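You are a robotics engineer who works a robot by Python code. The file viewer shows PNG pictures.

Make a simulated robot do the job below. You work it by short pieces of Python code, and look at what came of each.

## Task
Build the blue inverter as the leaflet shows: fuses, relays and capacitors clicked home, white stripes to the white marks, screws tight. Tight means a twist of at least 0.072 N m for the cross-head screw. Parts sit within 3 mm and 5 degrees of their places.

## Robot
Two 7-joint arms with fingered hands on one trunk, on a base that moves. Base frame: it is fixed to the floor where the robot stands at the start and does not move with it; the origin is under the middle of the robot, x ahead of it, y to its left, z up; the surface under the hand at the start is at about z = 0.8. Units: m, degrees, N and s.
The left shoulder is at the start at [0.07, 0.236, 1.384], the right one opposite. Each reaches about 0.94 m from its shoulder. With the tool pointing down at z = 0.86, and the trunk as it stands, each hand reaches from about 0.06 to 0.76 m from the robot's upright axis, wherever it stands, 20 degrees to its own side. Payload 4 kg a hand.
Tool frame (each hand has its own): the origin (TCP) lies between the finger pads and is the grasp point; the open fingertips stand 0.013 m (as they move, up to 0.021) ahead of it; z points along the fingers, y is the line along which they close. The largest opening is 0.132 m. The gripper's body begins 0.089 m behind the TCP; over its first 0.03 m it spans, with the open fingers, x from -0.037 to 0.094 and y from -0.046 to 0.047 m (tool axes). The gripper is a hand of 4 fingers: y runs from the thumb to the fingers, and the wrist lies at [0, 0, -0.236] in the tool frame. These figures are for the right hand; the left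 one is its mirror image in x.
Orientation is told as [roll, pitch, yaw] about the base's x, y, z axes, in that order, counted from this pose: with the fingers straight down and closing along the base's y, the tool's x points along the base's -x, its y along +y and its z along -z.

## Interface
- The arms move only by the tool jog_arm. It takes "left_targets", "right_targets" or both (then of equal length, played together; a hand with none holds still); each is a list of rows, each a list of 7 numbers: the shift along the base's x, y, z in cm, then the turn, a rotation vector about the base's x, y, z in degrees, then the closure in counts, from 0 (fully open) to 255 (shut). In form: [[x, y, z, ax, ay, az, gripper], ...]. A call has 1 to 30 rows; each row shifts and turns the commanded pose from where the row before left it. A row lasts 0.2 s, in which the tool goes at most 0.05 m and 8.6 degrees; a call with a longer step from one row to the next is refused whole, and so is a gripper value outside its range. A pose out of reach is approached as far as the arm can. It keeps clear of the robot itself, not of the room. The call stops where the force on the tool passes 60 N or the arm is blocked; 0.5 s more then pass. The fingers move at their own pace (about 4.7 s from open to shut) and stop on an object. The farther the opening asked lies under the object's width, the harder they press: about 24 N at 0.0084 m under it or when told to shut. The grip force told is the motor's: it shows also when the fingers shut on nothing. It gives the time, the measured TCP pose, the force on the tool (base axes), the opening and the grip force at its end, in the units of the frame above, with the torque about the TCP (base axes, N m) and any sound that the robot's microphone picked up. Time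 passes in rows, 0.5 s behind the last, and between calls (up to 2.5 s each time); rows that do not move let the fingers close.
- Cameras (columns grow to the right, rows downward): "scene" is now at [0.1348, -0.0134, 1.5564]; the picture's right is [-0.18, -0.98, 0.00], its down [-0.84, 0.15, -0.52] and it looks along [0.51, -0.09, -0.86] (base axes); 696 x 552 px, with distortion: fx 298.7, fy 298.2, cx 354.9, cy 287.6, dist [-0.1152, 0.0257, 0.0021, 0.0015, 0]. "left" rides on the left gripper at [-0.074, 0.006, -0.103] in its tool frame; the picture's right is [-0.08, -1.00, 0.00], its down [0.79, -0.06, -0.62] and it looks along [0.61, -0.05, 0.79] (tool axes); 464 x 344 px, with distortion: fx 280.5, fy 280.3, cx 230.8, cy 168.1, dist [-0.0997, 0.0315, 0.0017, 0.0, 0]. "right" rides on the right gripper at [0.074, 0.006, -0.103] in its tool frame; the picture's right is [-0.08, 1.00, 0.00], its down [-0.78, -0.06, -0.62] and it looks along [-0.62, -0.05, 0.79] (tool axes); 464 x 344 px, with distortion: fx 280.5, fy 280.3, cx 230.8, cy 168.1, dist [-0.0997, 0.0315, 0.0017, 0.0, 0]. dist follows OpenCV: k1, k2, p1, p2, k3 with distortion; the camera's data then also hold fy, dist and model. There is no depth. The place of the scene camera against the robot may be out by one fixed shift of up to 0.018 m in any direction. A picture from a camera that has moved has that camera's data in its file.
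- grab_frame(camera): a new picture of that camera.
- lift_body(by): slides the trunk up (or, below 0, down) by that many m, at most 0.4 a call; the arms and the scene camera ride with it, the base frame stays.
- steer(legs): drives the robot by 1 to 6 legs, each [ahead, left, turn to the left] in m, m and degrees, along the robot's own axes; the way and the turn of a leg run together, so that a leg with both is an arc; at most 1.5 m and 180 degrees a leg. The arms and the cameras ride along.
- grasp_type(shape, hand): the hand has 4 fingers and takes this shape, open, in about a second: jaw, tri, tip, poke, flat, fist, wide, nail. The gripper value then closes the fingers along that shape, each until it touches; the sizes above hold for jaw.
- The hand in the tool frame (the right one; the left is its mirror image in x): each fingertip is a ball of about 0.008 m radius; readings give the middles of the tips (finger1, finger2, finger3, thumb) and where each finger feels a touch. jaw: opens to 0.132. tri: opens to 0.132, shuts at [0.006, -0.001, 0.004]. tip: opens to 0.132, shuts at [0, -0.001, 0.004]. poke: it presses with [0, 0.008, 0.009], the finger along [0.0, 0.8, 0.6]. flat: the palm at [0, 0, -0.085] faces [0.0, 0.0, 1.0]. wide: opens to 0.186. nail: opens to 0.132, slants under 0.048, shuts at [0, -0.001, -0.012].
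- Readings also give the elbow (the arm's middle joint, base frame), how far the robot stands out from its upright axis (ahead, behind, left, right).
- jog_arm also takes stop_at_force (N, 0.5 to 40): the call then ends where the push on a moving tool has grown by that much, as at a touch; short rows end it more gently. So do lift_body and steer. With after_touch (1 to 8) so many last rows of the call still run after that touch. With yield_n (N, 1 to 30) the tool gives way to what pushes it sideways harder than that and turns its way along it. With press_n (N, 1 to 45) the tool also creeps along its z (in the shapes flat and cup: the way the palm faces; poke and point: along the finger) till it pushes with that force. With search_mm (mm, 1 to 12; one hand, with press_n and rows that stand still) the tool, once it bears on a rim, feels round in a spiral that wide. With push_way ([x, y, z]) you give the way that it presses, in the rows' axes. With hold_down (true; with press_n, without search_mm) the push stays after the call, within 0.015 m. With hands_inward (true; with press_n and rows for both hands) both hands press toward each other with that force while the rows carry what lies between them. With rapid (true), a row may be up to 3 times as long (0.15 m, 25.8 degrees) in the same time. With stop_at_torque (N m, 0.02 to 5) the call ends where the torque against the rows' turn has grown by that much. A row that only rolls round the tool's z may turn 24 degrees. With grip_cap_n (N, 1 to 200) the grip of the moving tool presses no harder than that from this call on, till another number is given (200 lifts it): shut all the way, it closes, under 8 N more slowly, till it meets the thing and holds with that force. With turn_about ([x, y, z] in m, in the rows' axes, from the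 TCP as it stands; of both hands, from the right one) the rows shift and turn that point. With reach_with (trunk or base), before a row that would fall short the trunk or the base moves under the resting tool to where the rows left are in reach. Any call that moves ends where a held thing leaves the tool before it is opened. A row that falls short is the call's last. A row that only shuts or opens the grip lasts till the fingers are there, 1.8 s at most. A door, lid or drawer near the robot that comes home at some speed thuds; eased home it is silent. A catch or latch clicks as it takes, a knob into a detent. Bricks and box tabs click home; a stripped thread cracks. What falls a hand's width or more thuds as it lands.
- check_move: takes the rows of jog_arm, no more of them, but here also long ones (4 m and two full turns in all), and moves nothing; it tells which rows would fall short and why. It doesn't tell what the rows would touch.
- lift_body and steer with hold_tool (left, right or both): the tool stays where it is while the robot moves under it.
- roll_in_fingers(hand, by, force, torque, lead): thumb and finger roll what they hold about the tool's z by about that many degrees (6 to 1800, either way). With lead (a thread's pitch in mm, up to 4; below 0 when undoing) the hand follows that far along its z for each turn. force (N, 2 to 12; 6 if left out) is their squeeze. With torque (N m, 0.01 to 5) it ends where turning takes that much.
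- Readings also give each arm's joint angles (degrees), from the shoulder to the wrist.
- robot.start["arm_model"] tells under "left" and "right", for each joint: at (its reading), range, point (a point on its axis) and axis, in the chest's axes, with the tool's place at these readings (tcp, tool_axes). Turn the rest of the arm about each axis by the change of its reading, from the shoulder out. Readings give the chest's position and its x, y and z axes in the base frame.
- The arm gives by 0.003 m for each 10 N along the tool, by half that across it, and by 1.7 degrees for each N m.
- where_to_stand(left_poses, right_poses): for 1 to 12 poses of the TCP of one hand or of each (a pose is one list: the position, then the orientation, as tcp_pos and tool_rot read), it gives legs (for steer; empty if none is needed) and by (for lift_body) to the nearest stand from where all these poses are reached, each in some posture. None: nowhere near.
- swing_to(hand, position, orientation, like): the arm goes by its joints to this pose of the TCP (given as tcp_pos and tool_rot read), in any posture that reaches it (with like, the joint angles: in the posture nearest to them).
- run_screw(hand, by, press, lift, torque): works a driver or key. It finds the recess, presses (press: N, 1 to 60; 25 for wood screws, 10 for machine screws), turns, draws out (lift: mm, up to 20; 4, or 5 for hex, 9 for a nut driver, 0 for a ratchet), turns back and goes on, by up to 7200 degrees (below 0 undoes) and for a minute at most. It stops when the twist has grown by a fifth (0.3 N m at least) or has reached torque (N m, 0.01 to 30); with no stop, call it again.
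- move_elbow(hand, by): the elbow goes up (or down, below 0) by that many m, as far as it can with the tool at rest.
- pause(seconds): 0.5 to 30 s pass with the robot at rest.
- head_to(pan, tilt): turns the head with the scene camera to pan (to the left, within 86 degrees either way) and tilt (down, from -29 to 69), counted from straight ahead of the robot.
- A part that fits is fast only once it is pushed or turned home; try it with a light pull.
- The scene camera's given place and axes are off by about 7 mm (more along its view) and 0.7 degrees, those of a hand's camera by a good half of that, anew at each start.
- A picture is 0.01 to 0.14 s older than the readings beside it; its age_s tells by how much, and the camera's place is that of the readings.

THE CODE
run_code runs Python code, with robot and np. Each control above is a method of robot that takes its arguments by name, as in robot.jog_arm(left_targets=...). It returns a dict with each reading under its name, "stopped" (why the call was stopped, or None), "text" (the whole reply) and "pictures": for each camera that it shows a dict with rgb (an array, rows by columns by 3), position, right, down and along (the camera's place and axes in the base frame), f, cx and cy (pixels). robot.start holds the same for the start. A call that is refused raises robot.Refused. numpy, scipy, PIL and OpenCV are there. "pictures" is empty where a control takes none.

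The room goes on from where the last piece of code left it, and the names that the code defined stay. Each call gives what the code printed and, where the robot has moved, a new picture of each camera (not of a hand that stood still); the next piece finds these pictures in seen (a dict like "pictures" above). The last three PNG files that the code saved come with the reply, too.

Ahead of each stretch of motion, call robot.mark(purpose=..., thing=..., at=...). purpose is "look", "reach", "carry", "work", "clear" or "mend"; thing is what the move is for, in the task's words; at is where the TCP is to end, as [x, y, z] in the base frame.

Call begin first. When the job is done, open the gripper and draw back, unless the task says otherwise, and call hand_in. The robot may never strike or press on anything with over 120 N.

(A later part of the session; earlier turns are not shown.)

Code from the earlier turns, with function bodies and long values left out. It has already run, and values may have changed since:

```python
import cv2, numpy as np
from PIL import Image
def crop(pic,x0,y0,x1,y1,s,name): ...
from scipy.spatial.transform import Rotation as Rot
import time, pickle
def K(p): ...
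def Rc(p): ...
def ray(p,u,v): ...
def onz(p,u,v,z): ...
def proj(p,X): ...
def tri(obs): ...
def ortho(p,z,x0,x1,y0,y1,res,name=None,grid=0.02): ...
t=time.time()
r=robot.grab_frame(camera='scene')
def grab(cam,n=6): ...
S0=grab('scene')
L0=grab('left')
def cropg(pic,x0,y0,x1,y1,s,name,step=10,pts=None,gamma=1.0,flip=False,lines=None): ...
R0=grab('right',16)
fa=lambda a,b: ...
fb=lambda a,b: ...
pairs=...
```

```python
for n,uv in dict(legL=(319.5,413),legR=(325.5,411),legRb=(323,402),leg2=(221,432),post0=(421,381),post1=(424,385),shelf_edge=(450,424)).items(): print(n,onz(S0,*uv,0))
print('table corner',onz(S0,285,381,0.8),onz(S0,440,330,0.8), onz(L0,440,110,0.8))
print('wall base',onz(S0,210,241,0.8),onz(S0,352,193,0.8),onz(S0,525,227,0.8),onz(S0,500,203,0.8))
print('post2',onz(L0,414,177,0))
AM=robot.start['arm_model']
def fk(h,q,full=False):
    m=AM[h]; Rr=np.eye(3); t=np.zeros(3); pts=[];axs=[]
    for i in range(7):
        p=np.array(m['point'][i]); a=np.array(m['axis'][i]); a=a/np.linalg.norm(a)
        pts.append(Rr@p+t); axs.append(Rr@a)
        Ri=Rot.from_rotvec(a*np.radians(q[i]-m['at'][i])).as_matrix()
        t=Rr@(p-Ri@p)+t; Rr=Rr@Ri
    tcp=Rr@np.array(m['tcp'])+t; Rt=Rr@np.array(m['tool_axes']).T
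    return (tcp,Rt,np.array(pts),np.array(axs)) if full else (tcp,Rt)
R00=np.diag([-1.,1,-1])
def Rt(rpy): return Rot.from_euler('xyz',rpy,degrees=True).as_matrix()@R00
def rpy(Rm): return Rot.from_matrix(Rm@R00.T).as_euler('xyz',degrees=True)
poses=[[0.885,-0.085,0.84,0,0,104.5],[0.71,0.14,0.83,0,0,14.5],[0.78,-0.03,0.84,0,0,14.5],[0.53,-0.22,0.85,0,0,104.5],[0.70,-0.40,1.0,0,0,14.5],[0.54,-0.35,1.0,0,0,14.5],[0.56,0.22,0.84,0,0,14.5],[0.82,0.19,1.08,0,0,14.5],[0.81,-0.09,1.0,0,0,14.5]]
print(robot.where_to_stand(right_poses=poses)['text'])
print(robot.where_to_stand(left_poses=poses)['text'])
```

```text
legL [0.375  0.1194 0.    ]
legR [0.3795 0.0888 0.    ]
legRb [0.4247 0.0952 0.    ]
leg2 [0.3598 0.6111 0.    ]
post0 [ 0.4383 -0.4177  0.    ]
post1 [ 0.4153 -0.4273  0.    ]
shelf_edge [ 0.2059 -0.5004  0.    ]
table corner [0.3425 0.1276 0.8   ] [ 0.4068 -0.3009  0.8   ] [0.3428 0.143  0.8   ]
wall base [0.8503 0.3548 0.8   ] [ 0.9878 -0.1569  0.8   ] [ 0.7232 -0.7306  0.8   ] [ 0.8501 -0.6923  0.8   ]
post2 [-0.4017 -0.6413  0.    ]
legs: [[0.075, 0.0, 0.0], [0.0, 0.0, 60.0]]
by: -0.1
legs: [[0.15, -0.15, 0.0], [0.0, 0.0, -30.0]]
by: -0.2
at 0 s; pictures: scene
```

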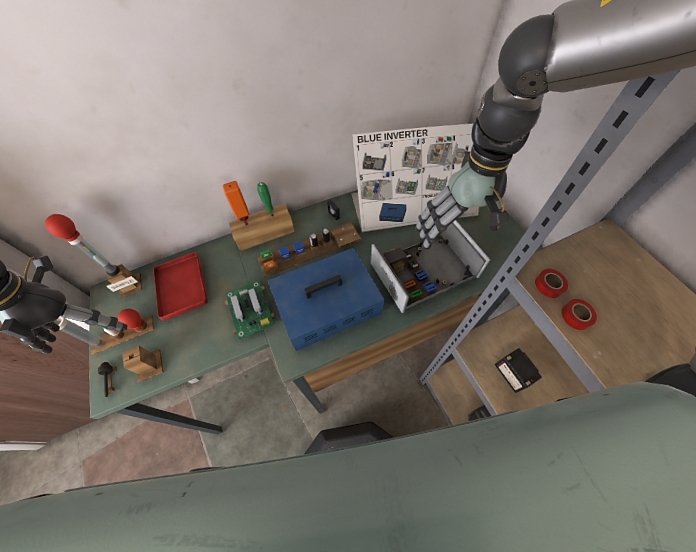

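```python
robot.mark(purpose='look',thing='shelf beside the right elbow',at=robot.start['right_tcp_pos'])
r=robot.head_to(pan=-50,tilt=25)
print(r['text'])
S1=grab('scene',2)
cropg(S1,0,0,696,552,1.8,'a.png',50)
```

```text
time: 1.5
left_tcp_pos: [0.4211, 0.4657, 1.0666]
left_tool_rot: [-0.1, 0.1, 0.0]
left_force: [0.4, 0.5, -0.9]
left_ft_torque: [0.01, 0.01, 0.01]
left_opening: 0.1318
left_grip_force: 0.1
left_shape: jaw
left_fingertips: [[-0.0238, 0.0734, 0.0054], [0.0009, 0.0732, 0.0053], [0.023, 0.0736, 0.005], [-0.0006, -0.0756, 0.0043]]
left_joint angles: [-27.9, 117.8, 6.9, 113.5, -58.7, 13.3, -144.1]
left_elbow: [0.1752, 0.541, 1.5152]
right_tcp_pos: [0.4788, -0.2886, 1.1284]
right_tool_rot: [-0.2, 0.1, 0.0]
right_force: [-0.3, -0.6, -0.4]
right_ft_torque: [0.03, -0.03, -0.01]
right_opening: 0.1319
right_grip_force: 0.1
right_shape: jaw
right_fingertips: [[0.0232, 0.0739, 0.0055], [0.0004, 0.0744, 0.0049], [-0.0229, 0.0743, 0.0049], [-0.0008, -0.075, 0.0034]]
right_joint angles: [-42.2, 138.3, 34.5, 116.9, -57.9, 21.6, 64.3]
right_elbow: [0.2689, -0.4531, 1.5681]
trunk travel left (down, up): [-0.863, 0.077]
robot x, y, heading: [-0.001, -0.0016, -0.3]
stands out: [0.532, 0.288, 0.624, 0.536]
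chest position: [0.0049, 0.0012, 1.3825]
chest axes: [[1.0, 0.0, -0.003], [0.0, 1.0, -0.0006], [0.003, 0.0006, 1.0]]
head pan, tilt: [-50.0, 25.0]
at 1 s; pictures: scene, a.png
```

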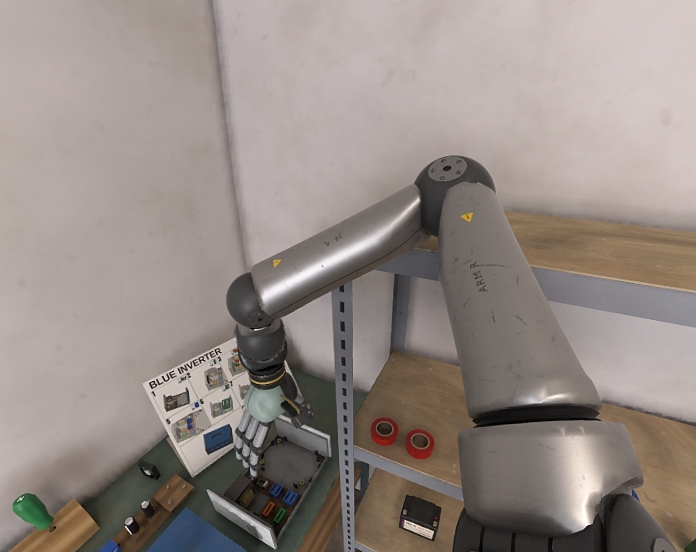

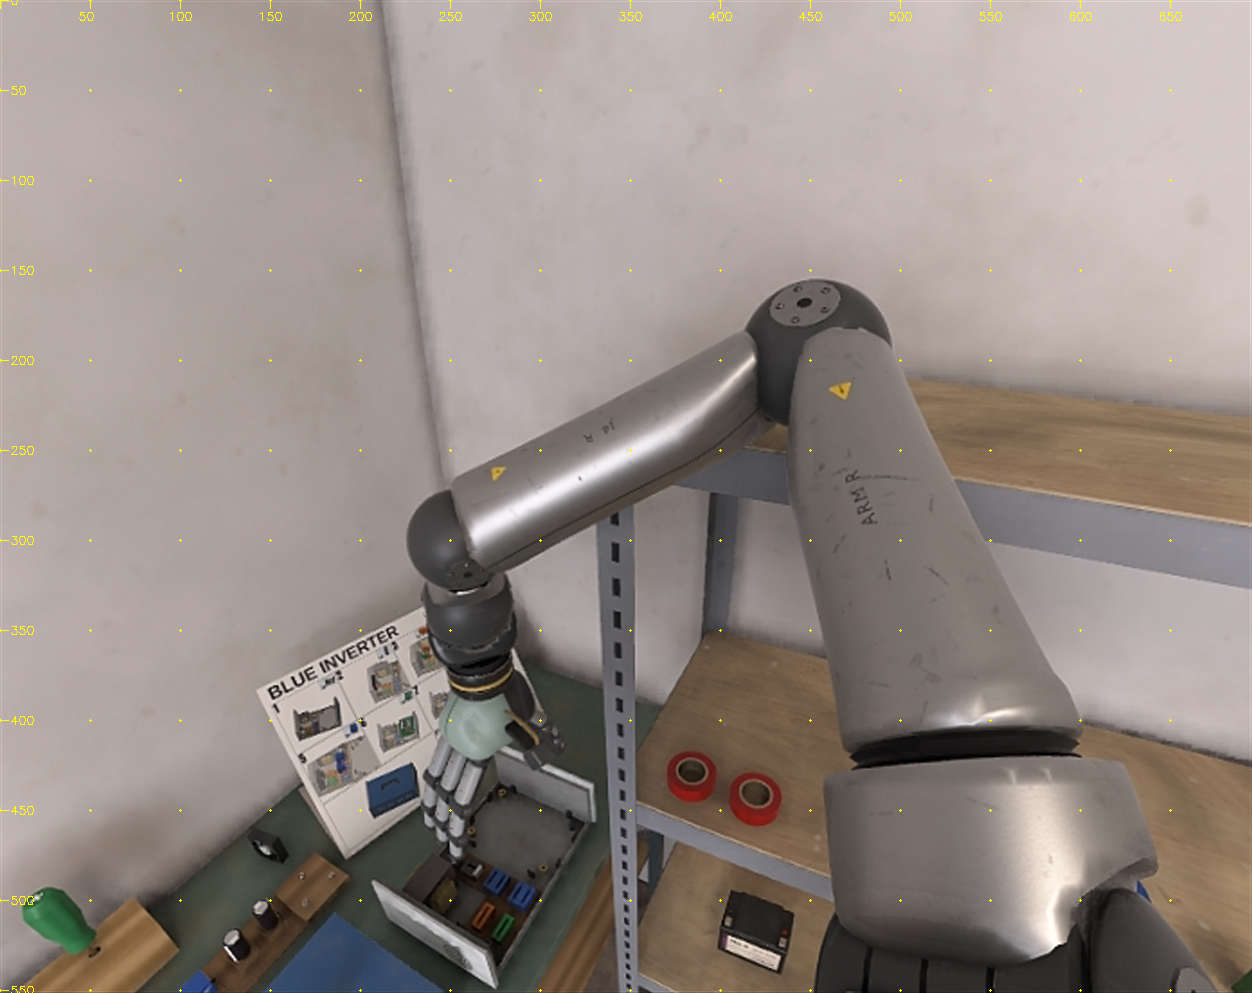

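```python
TH=np.radians(14.7); U=np.array([np.cos(TH),np.sin(TH),0]); V=np.array([-np.sin(TH),np.cos(TH),0]); Z=np.array([0,0,1.])
def onplane(p,u,v,n,d):
    r_=ray(p,u,v); o=np.array(p['position']); n=np.array(n,float); return o+r_*(d-n@o)/(n@r_)
print('top shelf',onplane(S1,420,250,V,-0.514),onplane(S1,690,289,V,-0.514))
print('base FR',tri([(S0,371.5,422),(L0,387,55.5)]))
for z in (0.1,0.15,0.2): print(z,onz(S0,321,430.3,z),onz(S0,371.5,421.7,z),onz(L0,387,55,z),onz(L0,275,86,z),onz(L0,407,99,z))
print('corner',tri([(S0,285,381),(L0,440.5,110)]))
print('leg from left cam',onz(L0,376,48,0),onplane(L0,376,48,[0,1,0],0.115),onplane(L0,435,85,[0,1,0],0.115),onplane(L0,435,85,[0,1,0],0.1))
print('leaflet apex',onplane(S0,352.3,134.3,[0,1,0],-0.156),onplane(S1,142.5,383,[0,1,0],-0.156),onplane(S0,352.3,134.3,[1,0,0],0.889), onplane(R0,366,343,[0,1,0],-0.156))
from scipy.optimize import least_squares
def chestT(bx,by,hd,z): return np.array([bx,by,z])+Rot.from_euler('z',hd,degrees=True).apply([0.005,0.002,0]),Rot.from_euler('z',hd,degrees=True).as_matrix()
def ik(h,pos,Rm,ch,q0,w=0.02):
    c,Rch=ch; p=Rch.T@(np.array(pos)-c); Rl=Rch.T@Rm; rg=np.array(AM[h]['range']); q0=np.clip(q0,rg[:,0]+3.1,rg[:,1]-3.1)
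    W=np.array([1,1,1,.3,1.5,.5,.02])
    def f(q):
        t,Rr=fk(h,q); return np.r_[(t-p)*100,Rot.from_matrix(Rr@Rl.T).as_rotvec()*20,w*W*np.radians(q-q0)*10]
    s=least_squares(f,q0,bounds=(rg[:,0]+3,rg[:,1]-3)); t,Rr,pts,_=fk(h,s.x,True)
    return s.x,np.linalg.norm(t-p),(Rch@pts.T).T+c
poses=[[0.888,-0.08,0.84,0,0,104.5],[0.70,0.15,0.83,0,0,104.5],[0.78,-0.03,0.84,0,0,14.5],[0.52,-0.22,0.85,0,0,104.5],[0.52,-0.22,0.97,0,0,104.5],[0.70,-0.40,1.0,0,0,14.5],[0.54,-0.35,1.0,0,0,14.5],[0.54,-0.35,1.12,0,0,14.5],[0.56,0.22,0.84,0,0,14.5],[0.82,0.19,1.12,0,0,14.5],[0.81,-0.09,1.0,0,0,14.5]]
for st in [(0.06,0.12,48,1.28),(0.06,0.12,48,1.22)]:
    ch=chestT(*st); print(st)
    for P_ in poses:
        q,e,pts=ik('right',P_[:3],Rt(P_[3:]),ch,np.array(AM['right']['at']))
        print(P_,np.round(q),round(e,4),'elbow',pts[3],'v',round(pts[3]@V,3))
cropg(S1,100,370,260,540,6,'a.png',10,gamma=0.7)
```

```text
top shelf [ 0.3142 -0.449   1.4896] [ 0.0165 -0.5271  1.4936]
base FR (array([ 0.2693, -0.1106,  0.166 ]), [array([-0.3,  0.9]), array([ 1. , -0.8])])
0.1 [0.2836 0.1139 0.1   ] [ 0.2805 -0.1178  0.1   ] [ 0.2528 -0.1457  0.1   ] [0.0875 0.2621 0.1   ] [ 0.0867 -0.3062  0.1   ]
0.15 [0.2785 0.1095 0.15  ] [ 0.2755 -0.1142  0.15  ] [ 0.2642 -0.1168  0.15  ] [0.1066 0.272  0.15  ] [ 0.1058 -0.2698  0.15  ]
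0.2 [0.2734 0.1052 0.2   ] [ 0.2705 -0.1106  0.2   ] [ 0.2755 -0.0879  0.2   ] [0.1257 0.2818 0.2   ] [ 0.125  -0.2334  0.2   ]
corner (array([0.3419, 0.1313, 0.7904]), [array([-0.6,  1.4]), array([ 2.3, -1.6])])
leg from left cam [ 0.2523 -0.1458  0.    ] [0.3549 0.115  0.4932] [0.3577 0.115  0.7308] [0.3519 0.1    0.7124]
leaflet apex [ 0.9693 -0.156   1.0481] [ 0.9276 -0.156   1.0696] [ 0.889  -0.1423  1.097 ] [ 0.7588 -0.156   1.117 ]
(0.06, 0.12, 48, 1.28)
[0.888, -0.08, 0.84, 0, 0, 104.5] [-63. 119.  -8.  63. -19.  37. -39.] 0.0074 elbow [ 0.6162 -0.0708  1.327 ] v -0.225
[0.7, 0.15, 0.83, 0, 0, 104.5] [-63. 123.  21. 101. -43.   7. -19.] 0.0 elbow [ 0.6207 -0.0354  1.3441] v -0.192
[0.78, -0.03, 0.84, 0, 0, 14.5] [-49.  97.  19.  85. -60.   7.  34.] 0.0 elbow [ 0.5754 -0.1719  1.2902] v -0.312
[0.52, -0.22, 0.85, 0, 0, 104.5] [ -3. 123. -92. 124.   4.  -1. -58.] 0.0001 elbow [ 0.5141 -0.1856  1.4446] v -0.31
[0.52, -0.22, 0.97, 0, 0, 104.5] [ 78. 144. -89. 128. -81.   4. -72.] 0.0044 elbow [ 0.2804 -0.3286  1.3346] v -0.389
[0.7, -0.4, 1.0, 0, 0, 14.5] [ 29. 124. -89.  73. -43.  42.   2.] 0.0 elbow [ 0.456  -0.2492  1.4252] v -0.357
[0.54, -0.35, 1.0, 0, 0, 14.5] [ 72. 144. -89. 101. -81.  13.  -8.] 0.0074 elbow [ 0.2853 -0.3232  1.3619] v -0.385
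[0.54, -0.35, 1.12, 0, 0, 14.5] [ 46. 144. -77.  92. -81.  36. -14.] 0.0234 elbow [ 0.3271 -0.276   1.4658] v -0.35
[0.56, 0.22, 0.84, 0, 0, 14.5] [-63. 139.  22. 120. -38.  -4.  98.] 0.0 elbow [0.6143 0.0557 1.377 ] v -0.102
[0.82, 0.19, 1.12, 0, 0, 14.5] [-40. 140.  16.  73. -67.  44.  52.] 0.0 elbow [0.5744 0.0172 1.4699] v -0.129
[0.81, -0.09, 1.0, 0, 0, 14.5] [ -7. 118. -28.  85. -56.  30.  33.] 0.0 elbow [ 0.5456 -0.1616  1.4234] v -0.295
(0.06, 0.12, 48, 1.22)
[0.888, -0.08, 0.84, 0, 0, 104.5] [-63. 111.  19.  54. -56.  33. -67.] 0.0 elbow [ 0.6093 -0.0982  1.2558] v -0.25
[0.7, 0.15, 0.83, 0, 0, 104.5] [-53. 118.  23. 105. -54.   8. -21.] 0.0 elbow [ 0.61   -0.0688  1.3017] v -0.221
[0.78, -0.03, 0.84, 0, 0, 14.5] [-21. 108. -15.  91. -53.  16.  41.] 0.0 elbow [ 0.5715 -0.1593  1.3036] v -0.299
[0.52, -0.22, 0.85, 0, 0, 104.5] [ 20. 136. -97. 129. -15.   5. -63.] 0.0001 elbow [ 0.4245 -0.2223  1.4313] v -0.323
[0.52, -0.22, 0.97, 0, 0, 104.5] [ 66. 144. -77. 128. -81.  15. -69.] 0.0121 elbow [ 0.2924 -0.3144  1.3319] v -0.378
[0.7, -0.4, 1.0, 0, 0, 14.5] [ 27. 128. -83.  71. -52.  46.  -4.] 0.0 elbow [ 0.4455 -0.2422  1.3883] v -0.347
[0.54, -0.35, 1.0, 0, 0, 14.5] [ 60. 144. -82.  99. -81.  23.  -9.] 0.014 elbow [ 0.3017 -0.3047  1.3563] v -0.371
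[0.54, -0.35, 1.12, 0, 0, 14.5] [ 31. 144. -78.  82. -81.  52. -24.] 0.0316 elbow [ 0.364  -0.235   1.4482] v -0.32
[0.56, 0.22, 0.84, 0, 0, 14.5] [-57. 130.  31. 125. -52.   0.  98.] 0.0 elbow [0.6135 0.0031 1.3268] v -0.153
[0.82, 0.19, 1.12, 0, 0, 14.5] [-38. 144.  17.  66. -75.  50.  43.] 0.0 elbow [0.5616 0.0323 1.4277] v -0.111
[0.81, -0.09, 1.0, 0, 0, 14.5] [ -4. 122. -28.  85. -61.  35.  30.] 0.0 elbow [ 0.531  -0.1569  1.3924] v -0.286
at 1 s; pictures: a.png
```

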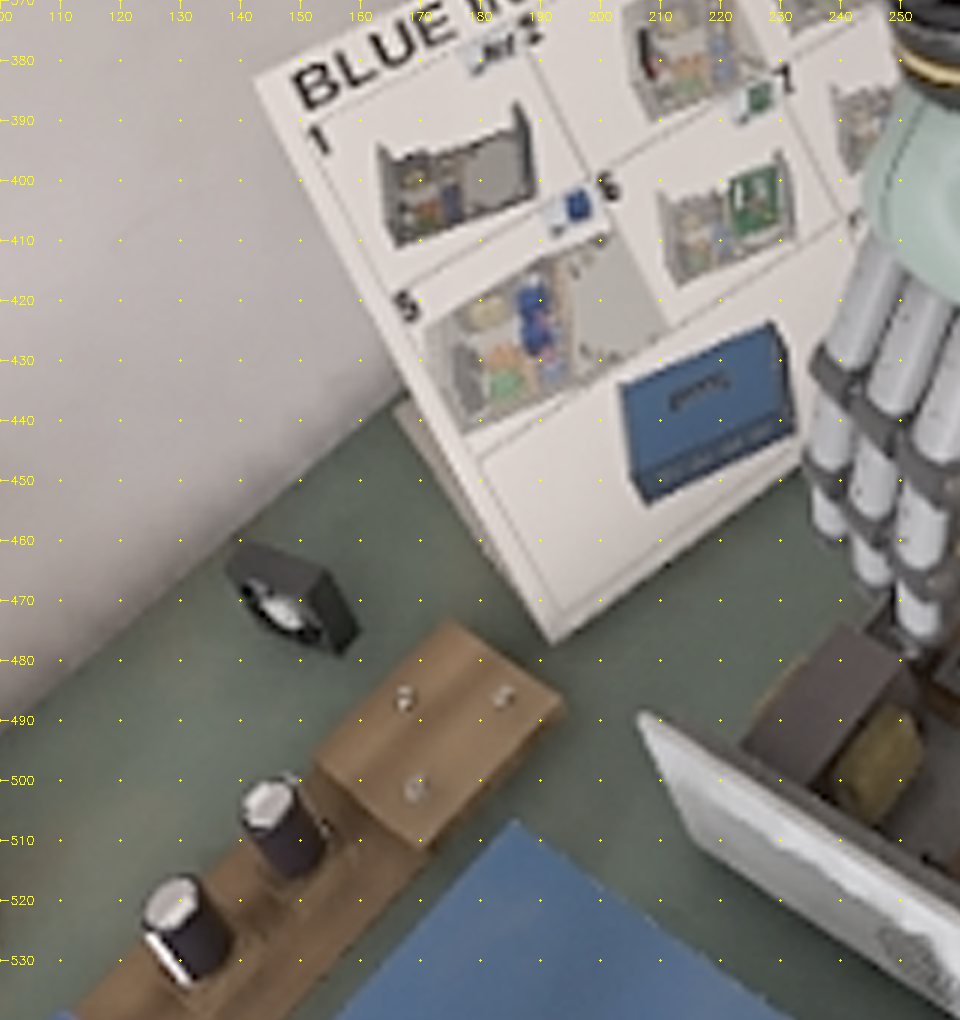

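```python
LAST={}
def show(r,extra=False):
    LAST.update({k:v for k,v in r.items() if k not in('pictures',)})
    print('t',r['time'],'stop',r['stopped'],'| tcp',r['right_tcp_pos'],r['right_tool_rot'],'F',r['right_force'],'T',r['right_ft_torque'],'open',r['right_opening'],'gf',r['right_grip_force'])
    print('   q',r['right_joint angles'],'elbow',r['right_elbow'],'v %.3f'%(np.array(r['right_elbow'])@V),'chest',r['chest position'])
    std=('time','left_','right_tcp_pos','right_tool_rot','right_force:','right_ft_torque','right_opening','right_grip_force','right_shape','right_fingertips','right_joint','right_elbow','trunk travel','robot x','stands out','chest','head pan')
    for l in r['text'].split('\n'):
        if not l.startswith(std): print('   >>',l)
    if extra: print('   tips',r['right_fingertips'],r['robot x, y, heading'])
robot.mark(purpose='reach',thing='fan: stand clear of the shelf and within reach',at=[0.50,-0.225,1.128])
r=robot.steer(legs=[[0.02,0.065,0]]); show(r,1)
if r['stopped'] is None:
    R1=grab('right',8)
    r=robot.steer(legs=[[0.0536,0.040,42]],hold_tool='right'); show(r,1)
    print(r['left_tcp_pos'])
```

```text
t 3.1 stop None | tcp [0.5013, -0.2184, 1.1296] [-0.3, 0.3, -0.1] F [0.0, 0.7, 0.2] T [-0.07, 0.02, -0.01] open 0.1319 gf 0.1
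   q [-42.2, 138.3, 34.5, 117.0, -57.8, 21.5, 64.4] elbow [0.2908, -0.3887, 1.5653] v -0.450 chest [0.0252, 0.0705, 1.3831]
   tips [[0.0232, 0.0739, 0.0055], [0.0004, 0.0744, 0.0049], [-0.0229, 0.0743, 0.0049], [-0.0008, -0.075, 0.0034]] [0.0195, 0.0659, 0.1]
t 6.8 stop stopped in leg 1: the robot was blocked (the scanner: something stands in an arm's way); the commanded pose is now the measured one | tcp [0.5001, -0.2214, 1.1274] [-0.1, 0.1, 0.2] F [-0.3, 0.3, 0.6] T [-0.02, -0.05, -0.02] open 0.1319 gf 0.1
   q [-28.7, 122.4, 23.1, 125.2, -65.7, 17.2, 62.5] elbow [0.3039, -0.4077, 1.5408] v -0.471 chest [0.0345, 0.0773, 1.3836]
   >> stops so far: 1
   >> stopped in leg 1: the robot was blocked (the scanner: something stands in an arm's way); the commanded pose is now the measured one
   tips [[0.0232, 0.0739, 0.0055], [0.0004, 0.0744, 0.0049], [-0.0229, 0.0743, 0.0049], [-0.0008, -0.075, 0.0034]] [0.0325, 0.0818, 9.3]
[0.3713, 0.6043, 1.0676]
at 7 s; pictures: scene, right, left
```

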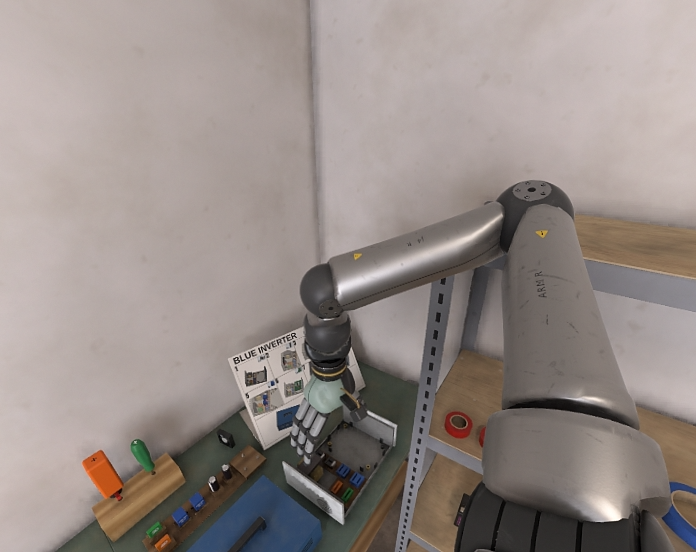

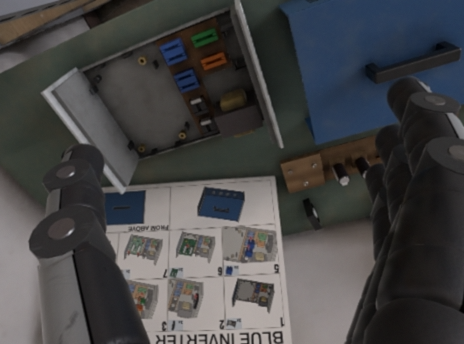

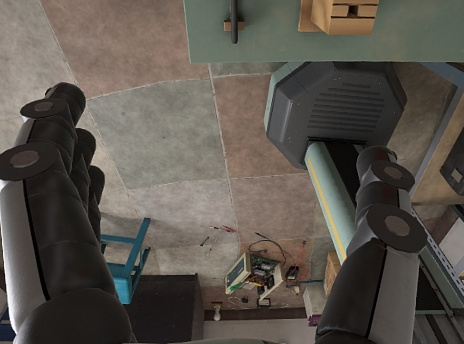

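```python
R2=grab('right',16); S2=grab('scene',4)
VIEWS={'R0':R0,'R1':R1,'R2':R2,'S0':S0,'S1':S1,'S2':S2}
cropg(R2,150,0,300,150,8,'a.png',10,gamma=0.55,flip=True)
cropg(R2,110,215,300,344,7,'b.png',0,gamma=0.9,flip=True)
cropg(R2,260,130,380,250,8,'c.png',10,gamma=0.55,flip=True)
```

```text
at 7 s; pictures: a.png, b.png, c.png
```

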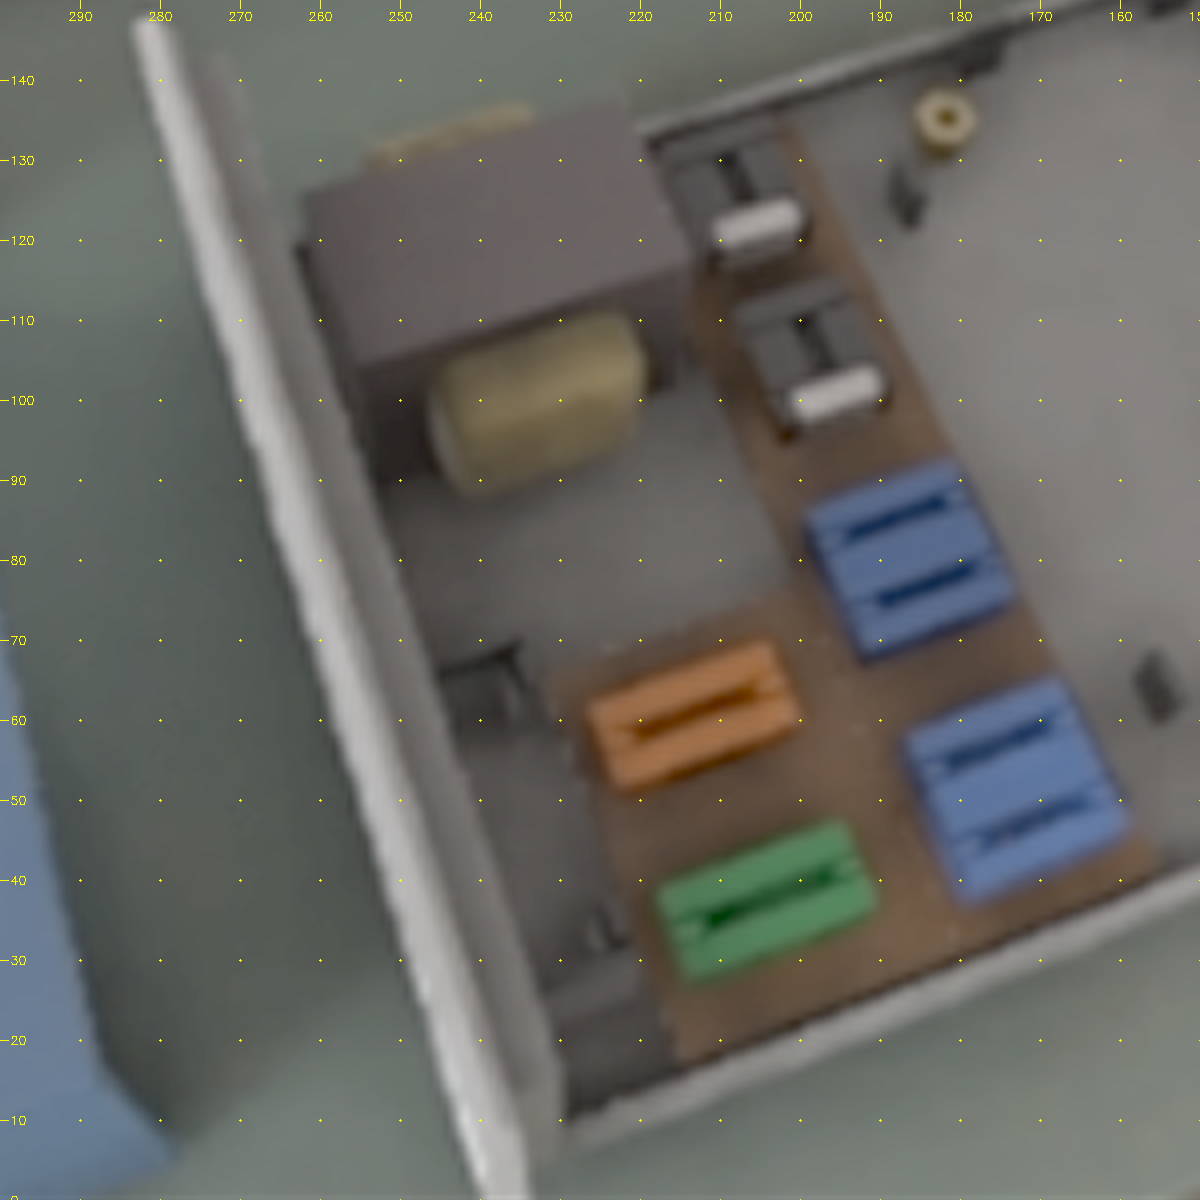

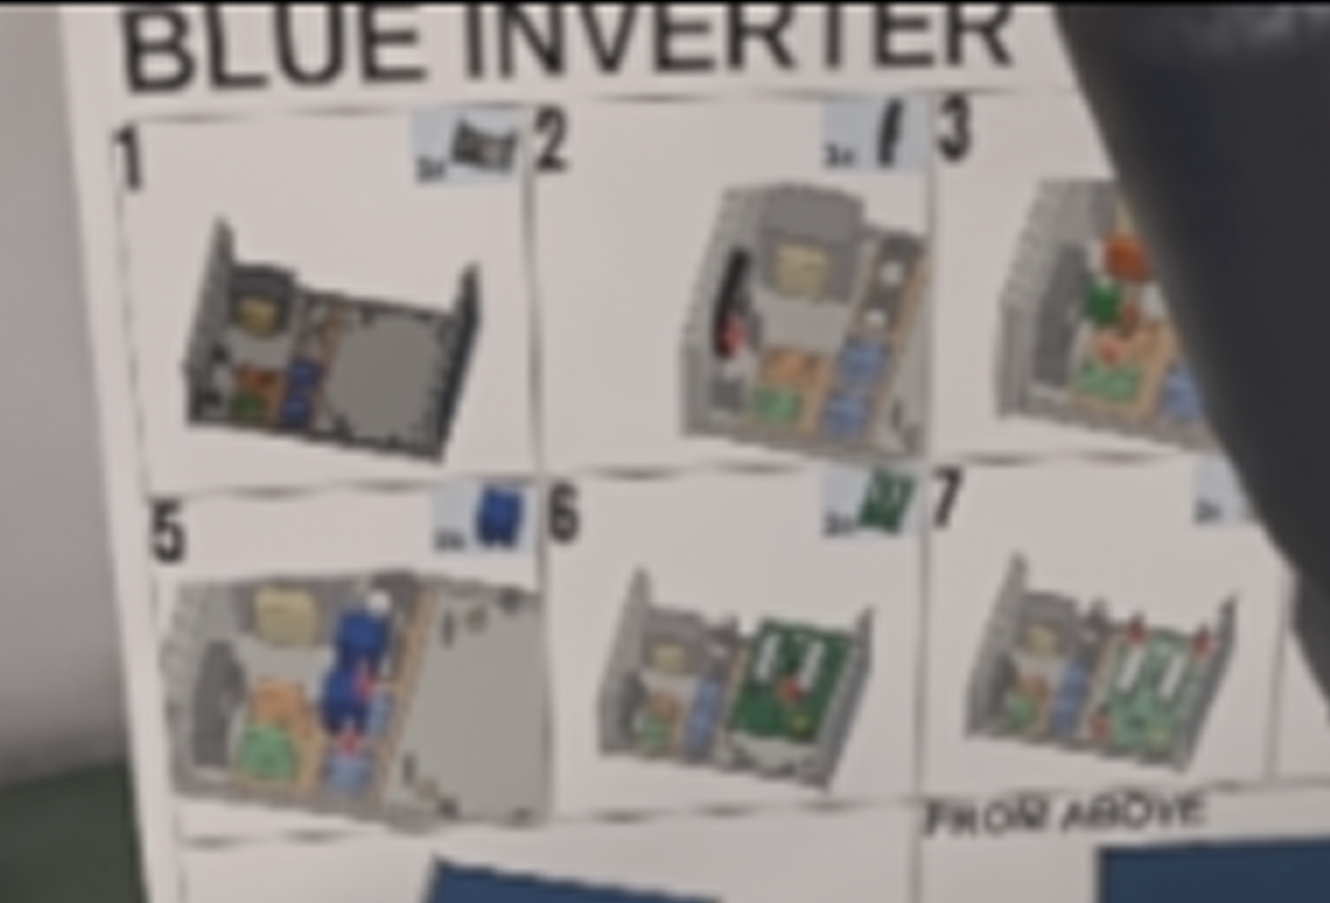

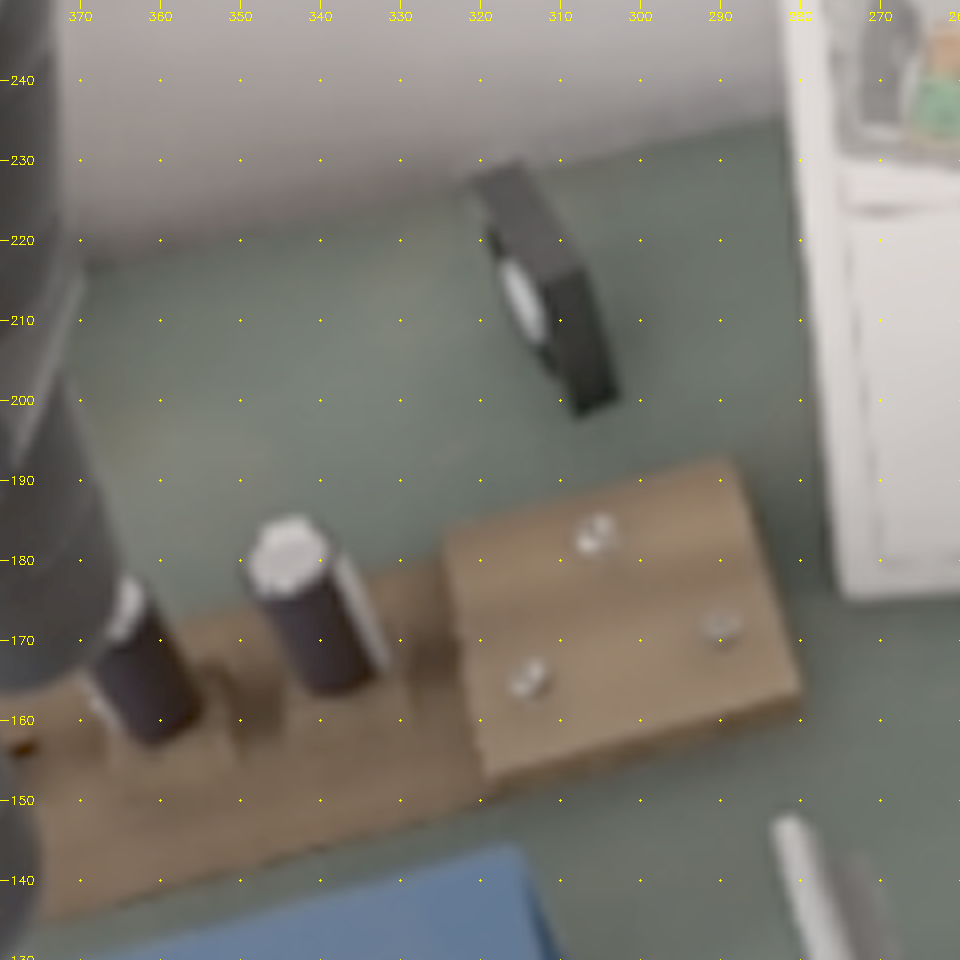

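```python
for uv in [(321.5,228),(315,230),(307,217),(313,215)]: print(onz(R2,*uv,0.838))
for uv in [(308,197.7),(302.5,200.3)]: print(onz(R2,*uv,0.798))
robot.mark(purpose='reach',thing='fan: stand clear of the shelf and within reach',at=[0.617,0.177,1.128])
r=robot.steer(legs=[[0.0554,0.0488,35.7]]); show(r,1)
print(r['left_tcp_pos'])
if r['stopped'] is None:
    r=robot.head_to(pan=-62,tilt=52)
```

```text
[ 0.9128 -0.0533  0.838 ]
[ 0.9183 -0.0668  0.838 ]
[ 0.8743 -0.0888  0.838 ]
[ 0.8692 -0.0768  0.838 ]
[ 0.8577 -0.0799  0.798 ]
[ 0.8646 -0.0912  0.798 ]
t 9.2 stop None | tcp [0.612, 0.1754, 1.1288] [-0.1, 0.2, 35.8] F [0.0, 0.3, 0.7] T [-0.02, -0.01, 0.01] open 0.1319 gf 0.1
   q [-28.7, 122.3, 23.1, 125.2, -65.7, 17.2, 62.5] elbow [0.5636, -0.0921, 1.5426] v -0.232 chest [0.0602, 0.1459, 1.3835]
   >> stops so far: 1
   tips [[0.0232, 0.0739, 0.0055], [0.0004, 0.0744, 0.0049], [-0.0229, 0.0743, 0.0049], [-0.0008, -0.075, 0.0034]] [0.0582, 0.1428, 45.1]
[0.026, 0.7697, 1.0669]
at 10 s; pictures: scene, right, left
```

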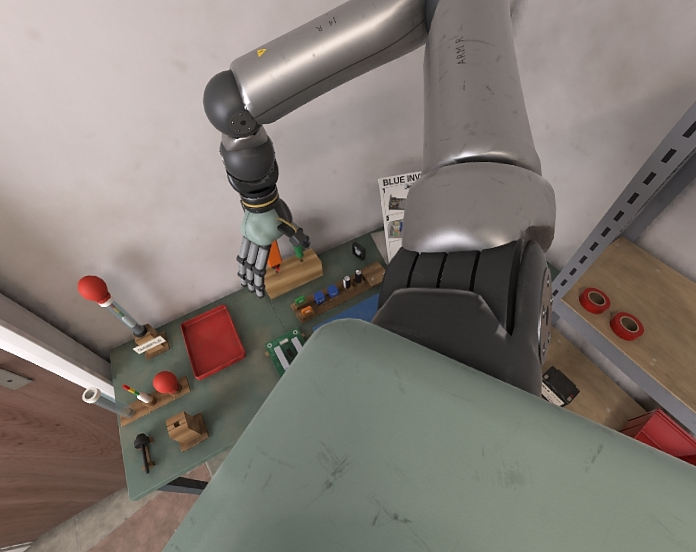

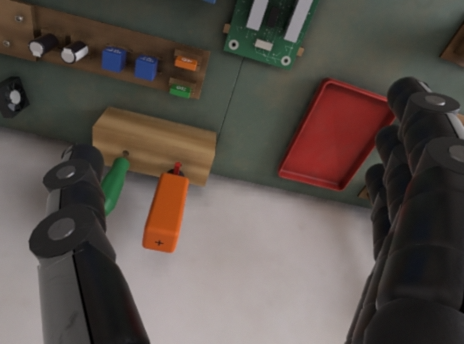

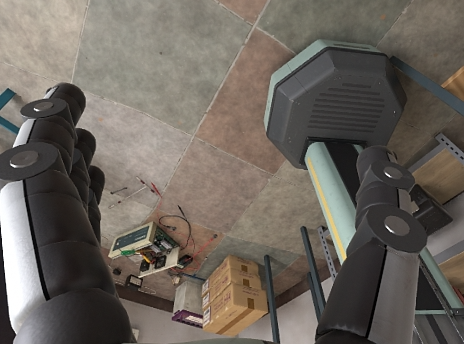

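```python
def snap(name,n=10):
    p=grab('right',n); p['tcp']=np.array(LAST['right_tcp_pos']); p['rot']=np.array(LAST['right_tool_rot']); p['tips']=np.array(LAST['right_fingertips']); VIEWS[name]=p; return p
show(r)
R3=snap('R3',14); VIEWS['S3']=S3=grab('scene',4)
cropg(R3,0,0,220,130,6,'a.png',10,gamma=0.6,flip=True)
cropg(R3,80,90,240,260,6,'b.png',10,gamma=0.7,flip=True)
cropg(S3,280,220,400,330,9,'c.png',10,gamma=0.7)
from scipy.spatial.transform import Slerp
GRIP=[0.]
def cur(): return np.array(LAST['right_tcp_pos'],float),Rt(LAST['right_tool_rot'])
def plan(wps,vmax=0.04,wmax=7.0,blend=0.04,start=None,hold=0):
    """wps: list of (pos,R,grip); corners are rounded; eased speed"""
    p0,R0_=start if start is not None else cur()
    ps=[p0];Rs=[R0_];gs=[GRIP[0]]
    for p,R_,g in wps:
        ps.append(ps[-1] if p is None else np.array(p,float)); Rs.append(Rs[-1] if R_ is None else R_); gs.append(gs[-1] if g is None else g)
    s=[0]
    for i in range(1,len(ps)):
        a=np.degrees(Rot.from_matrix(Rs[i]@Rs[i-1].T).magnitude())
        s.append(s[-1]+max(np.linalg.norm(ps[i]-ps[i-1])/vmax,a/wmax,0.05))
    s=np.array(s);L=s[-1];sl=Slerp(s,Rot.from_matrix(Rs));ps=np.array(ps)
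    lin=lambda t:np.array([np.interp(t,s,ps[:,k]) for k in range(3)])
    def at(t):
        for i in range(1,len(s)-1):
            la=np.linalg.norm(ps[i]-ps[i-1])+1e-9; lb=np.linalg.norm(ps[i+1]-ps[i])+1e-9
            ba=(s[i]-s[i-1])*min(.5,blend/la); bb=(s[i+1]-s[i])*min(.5,blend/lb)
            if s[i]-ba<t<s[i]+bb:
                w=(t-s[i]+ba)/(2*ba) if t<s[i] else .5+(t-s[i])/(2*bb)
                return (1-w)**2*lin(s[i]-ba)+2*w*(1-w)*ps[i]+w*w*lin(s[i]+bb)
        return lin(t)
    n=1
    while True:
        w=np.minimum(1,np.minimum(np.arange(n)+.8,np.arange(n)[::-1]+.6)/2.2)
        if w.sum()>=L: break
        n+=1
    ts=np.minimum(np.cumsum(w)/w.sum()*L,L)
    rows=[];pp=p0;Rp=R0_
    for t in ts:
        p=at(t);R_=sl(t).as_matrix()
        rows.append([*((p-pp)*100),*np.degrees(Rot.from_matrix(R_@Rp.T).as_rotvec()),float(np.interp(t,s,gs))]);pp,Rp=p,R_
    rows+= [[0,0,0,0,0,0,gs[-1]]]*hold
    return [[float(x) for x in r_] for r_ in rows]
def jog(rows,**kw):
    for i in range(0,len(rows),30):
        r=robot.jog_arm(right_targets=rows[i:i+30],**kw); GRIP[0]=rows[i:i+30][-1][6]; show(r)
        if r['stopped']: break
    return r
def chk(rows):
    r=robot.check_move(right_targets=rows[:30]); print(len(rows),'rows:',r['text'])
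def Ry(yaw): return Rt([0,0,yaw])
rows=plan([([0.56,-0.05,1.05],Ry(20),0),([0.525,-0.265,0.945],Ry(14.7),0)])
chk(rows)
```

```text
t 10.5 stop None | tcp [0.6125, 0.1766, 1.1291] [-0.1, 0.2, 35.8] F [0.3, -0.1, -1.1] T [0.01, 0.01, 0.01] open 0.1319 gf 0.0
   q [-28.7, 122.4, 23.1, 125.2, -65.7, 17.2, 62.5] elbow [0.5594, -0.0908, 1.5425] v -0.230 chest [0.0596, 0.147, 1.3833]
   >> stops so far: 1
15 rows: every row is in reach
right fingertips at the last pose, as now bent (base frame): [[0.482, -0.202, 0.94], [0.505, -0.196, 0.94], [0.527, -0.19, 0.94], [0.543, -0.34, 0.941]]
at 10 s; pictures: scene, a.png, b.png, c.png
```

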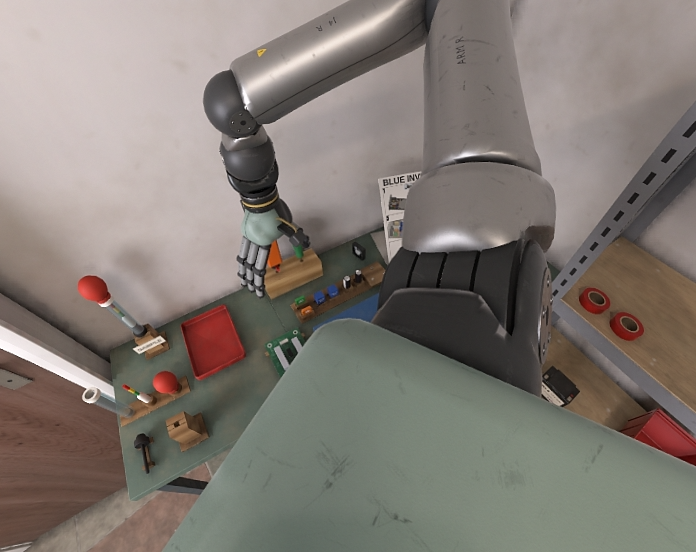

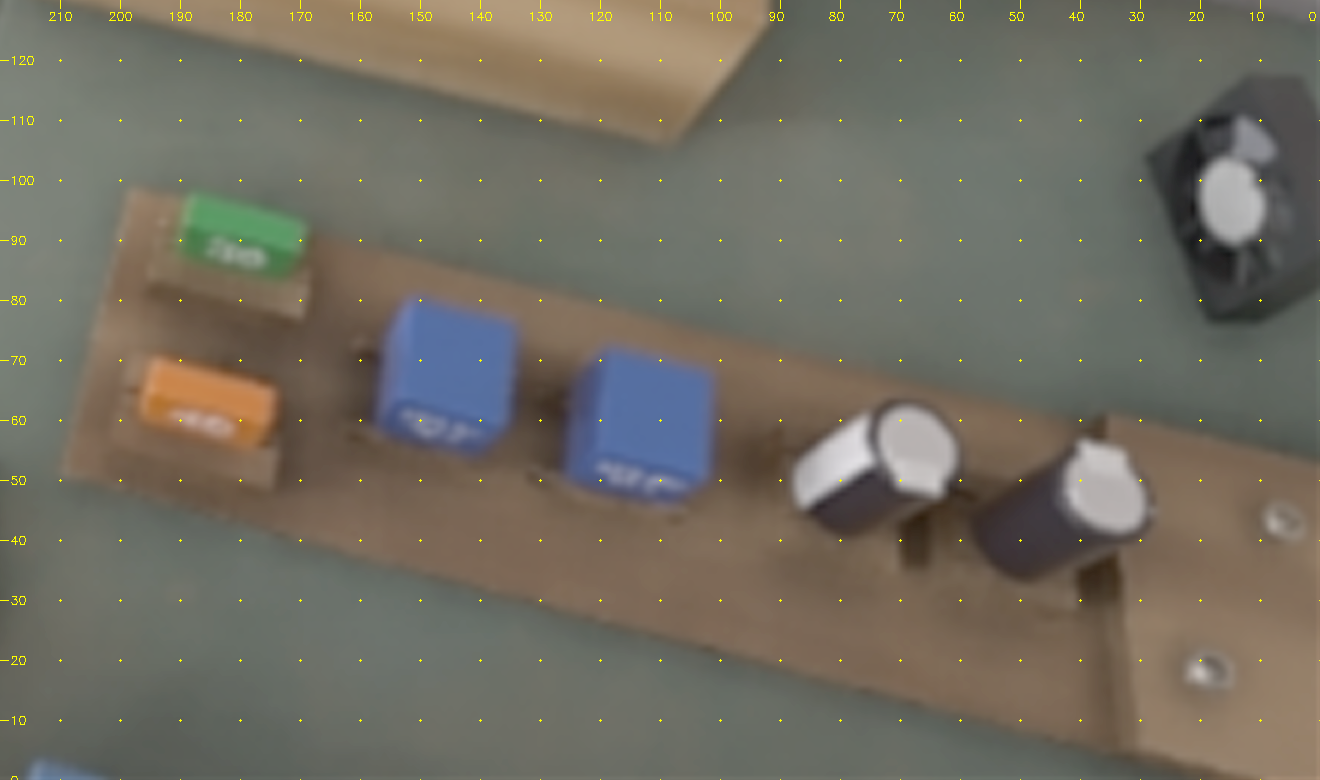

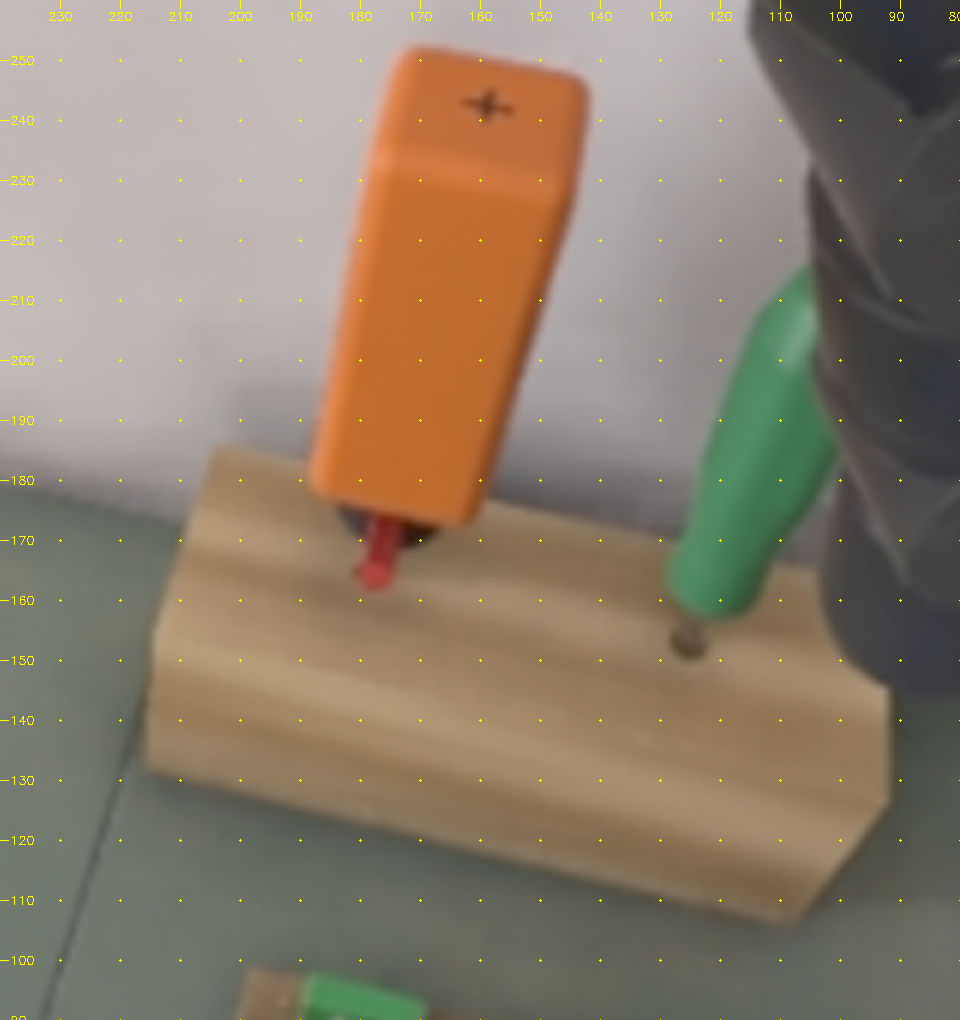

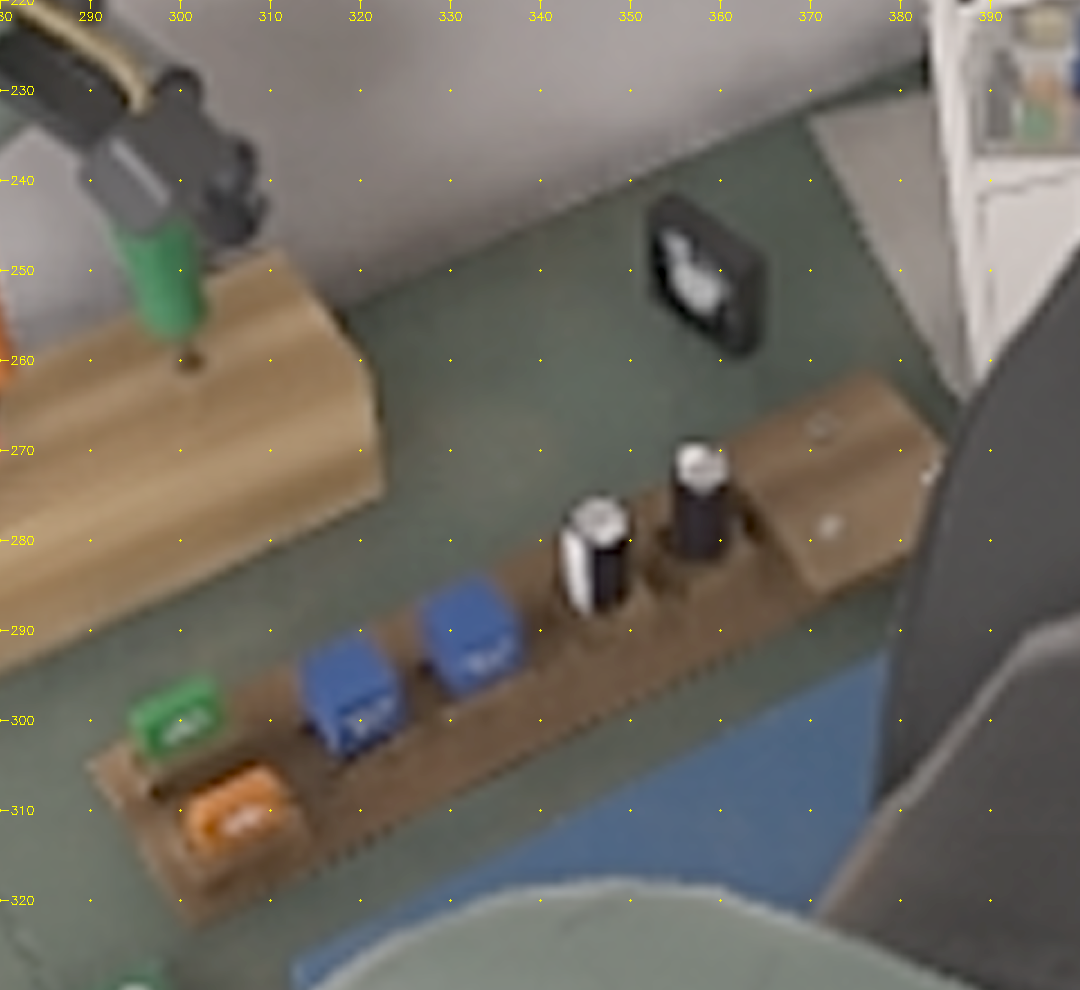

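```python
robot.mark(purpose='look',thing='fan slot and sockets in the chassis',at=[0.525,-0.265,0.94])
r=robot.grasp_type(shape='tip',hand='right'); show(r,1)
VIEWS['S4']=S4=grab('scene',3); S4['tcp']=cur()
rows=plan([([0.56,-0.05,1.05],Ry(20),0),([0.525,-0.265,0.94],Ry(14.7),0)])
r=jog(rows)
R4=snap('R4',14)
cropg(R4,100,0,400,300,4,'a.png',20,gamma=0.55,flip=True)
cropg(S4,200,180,330,310,8,'b.png',10,gamma=0.7)
```

```text
t 11.4 stop None | tcp [0.6125, 0.1766, 1.1291] [-0.1, 0.2, 35.8] F [0.2, 0.8, -0.7] T [-0.01, 0.0, 0.0] open 0.132 gf 0.0
   q [-28.7, 122.4, 23.1, 125.2, -65.7, 17.2, 62.5] elbow [0.5594, -0.0908, 1.5425] v -0.230 chest [0.0596, 0.1471, 1.3833]
   >> stops so far: 1
   tips [[0.0225, 0.0998, -0.0094], [0.0004, 0.0744, 0.0049], [-0.0229, 0.1, -0.0102], [-0.0003, -0.076, 0.0041]] [0.0582, 0.1429, 45.1]
t 15.3 stop None | tcp [0.5244, -0.267, 0.9396] [-0.1, 0.3, 14.9] F [0.0, -0.1, -0.1] T [0.02, 0.0, 0.03] open 0.1319 gf 0.0
   q [24.7, 122.3, -105.4, 113.9, -11.7, 5.6, 20.6] elbow [0.4378, -0.2448, 1.525] v -0.348 chest [0.0584, 0.1446, 1.3828]
   >> right joints allow a turn about the tool's z of: [160.0, -200.0]
   >> stops so far: 1
at 15 s; pictures: scene, right, a.png, b.png
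```

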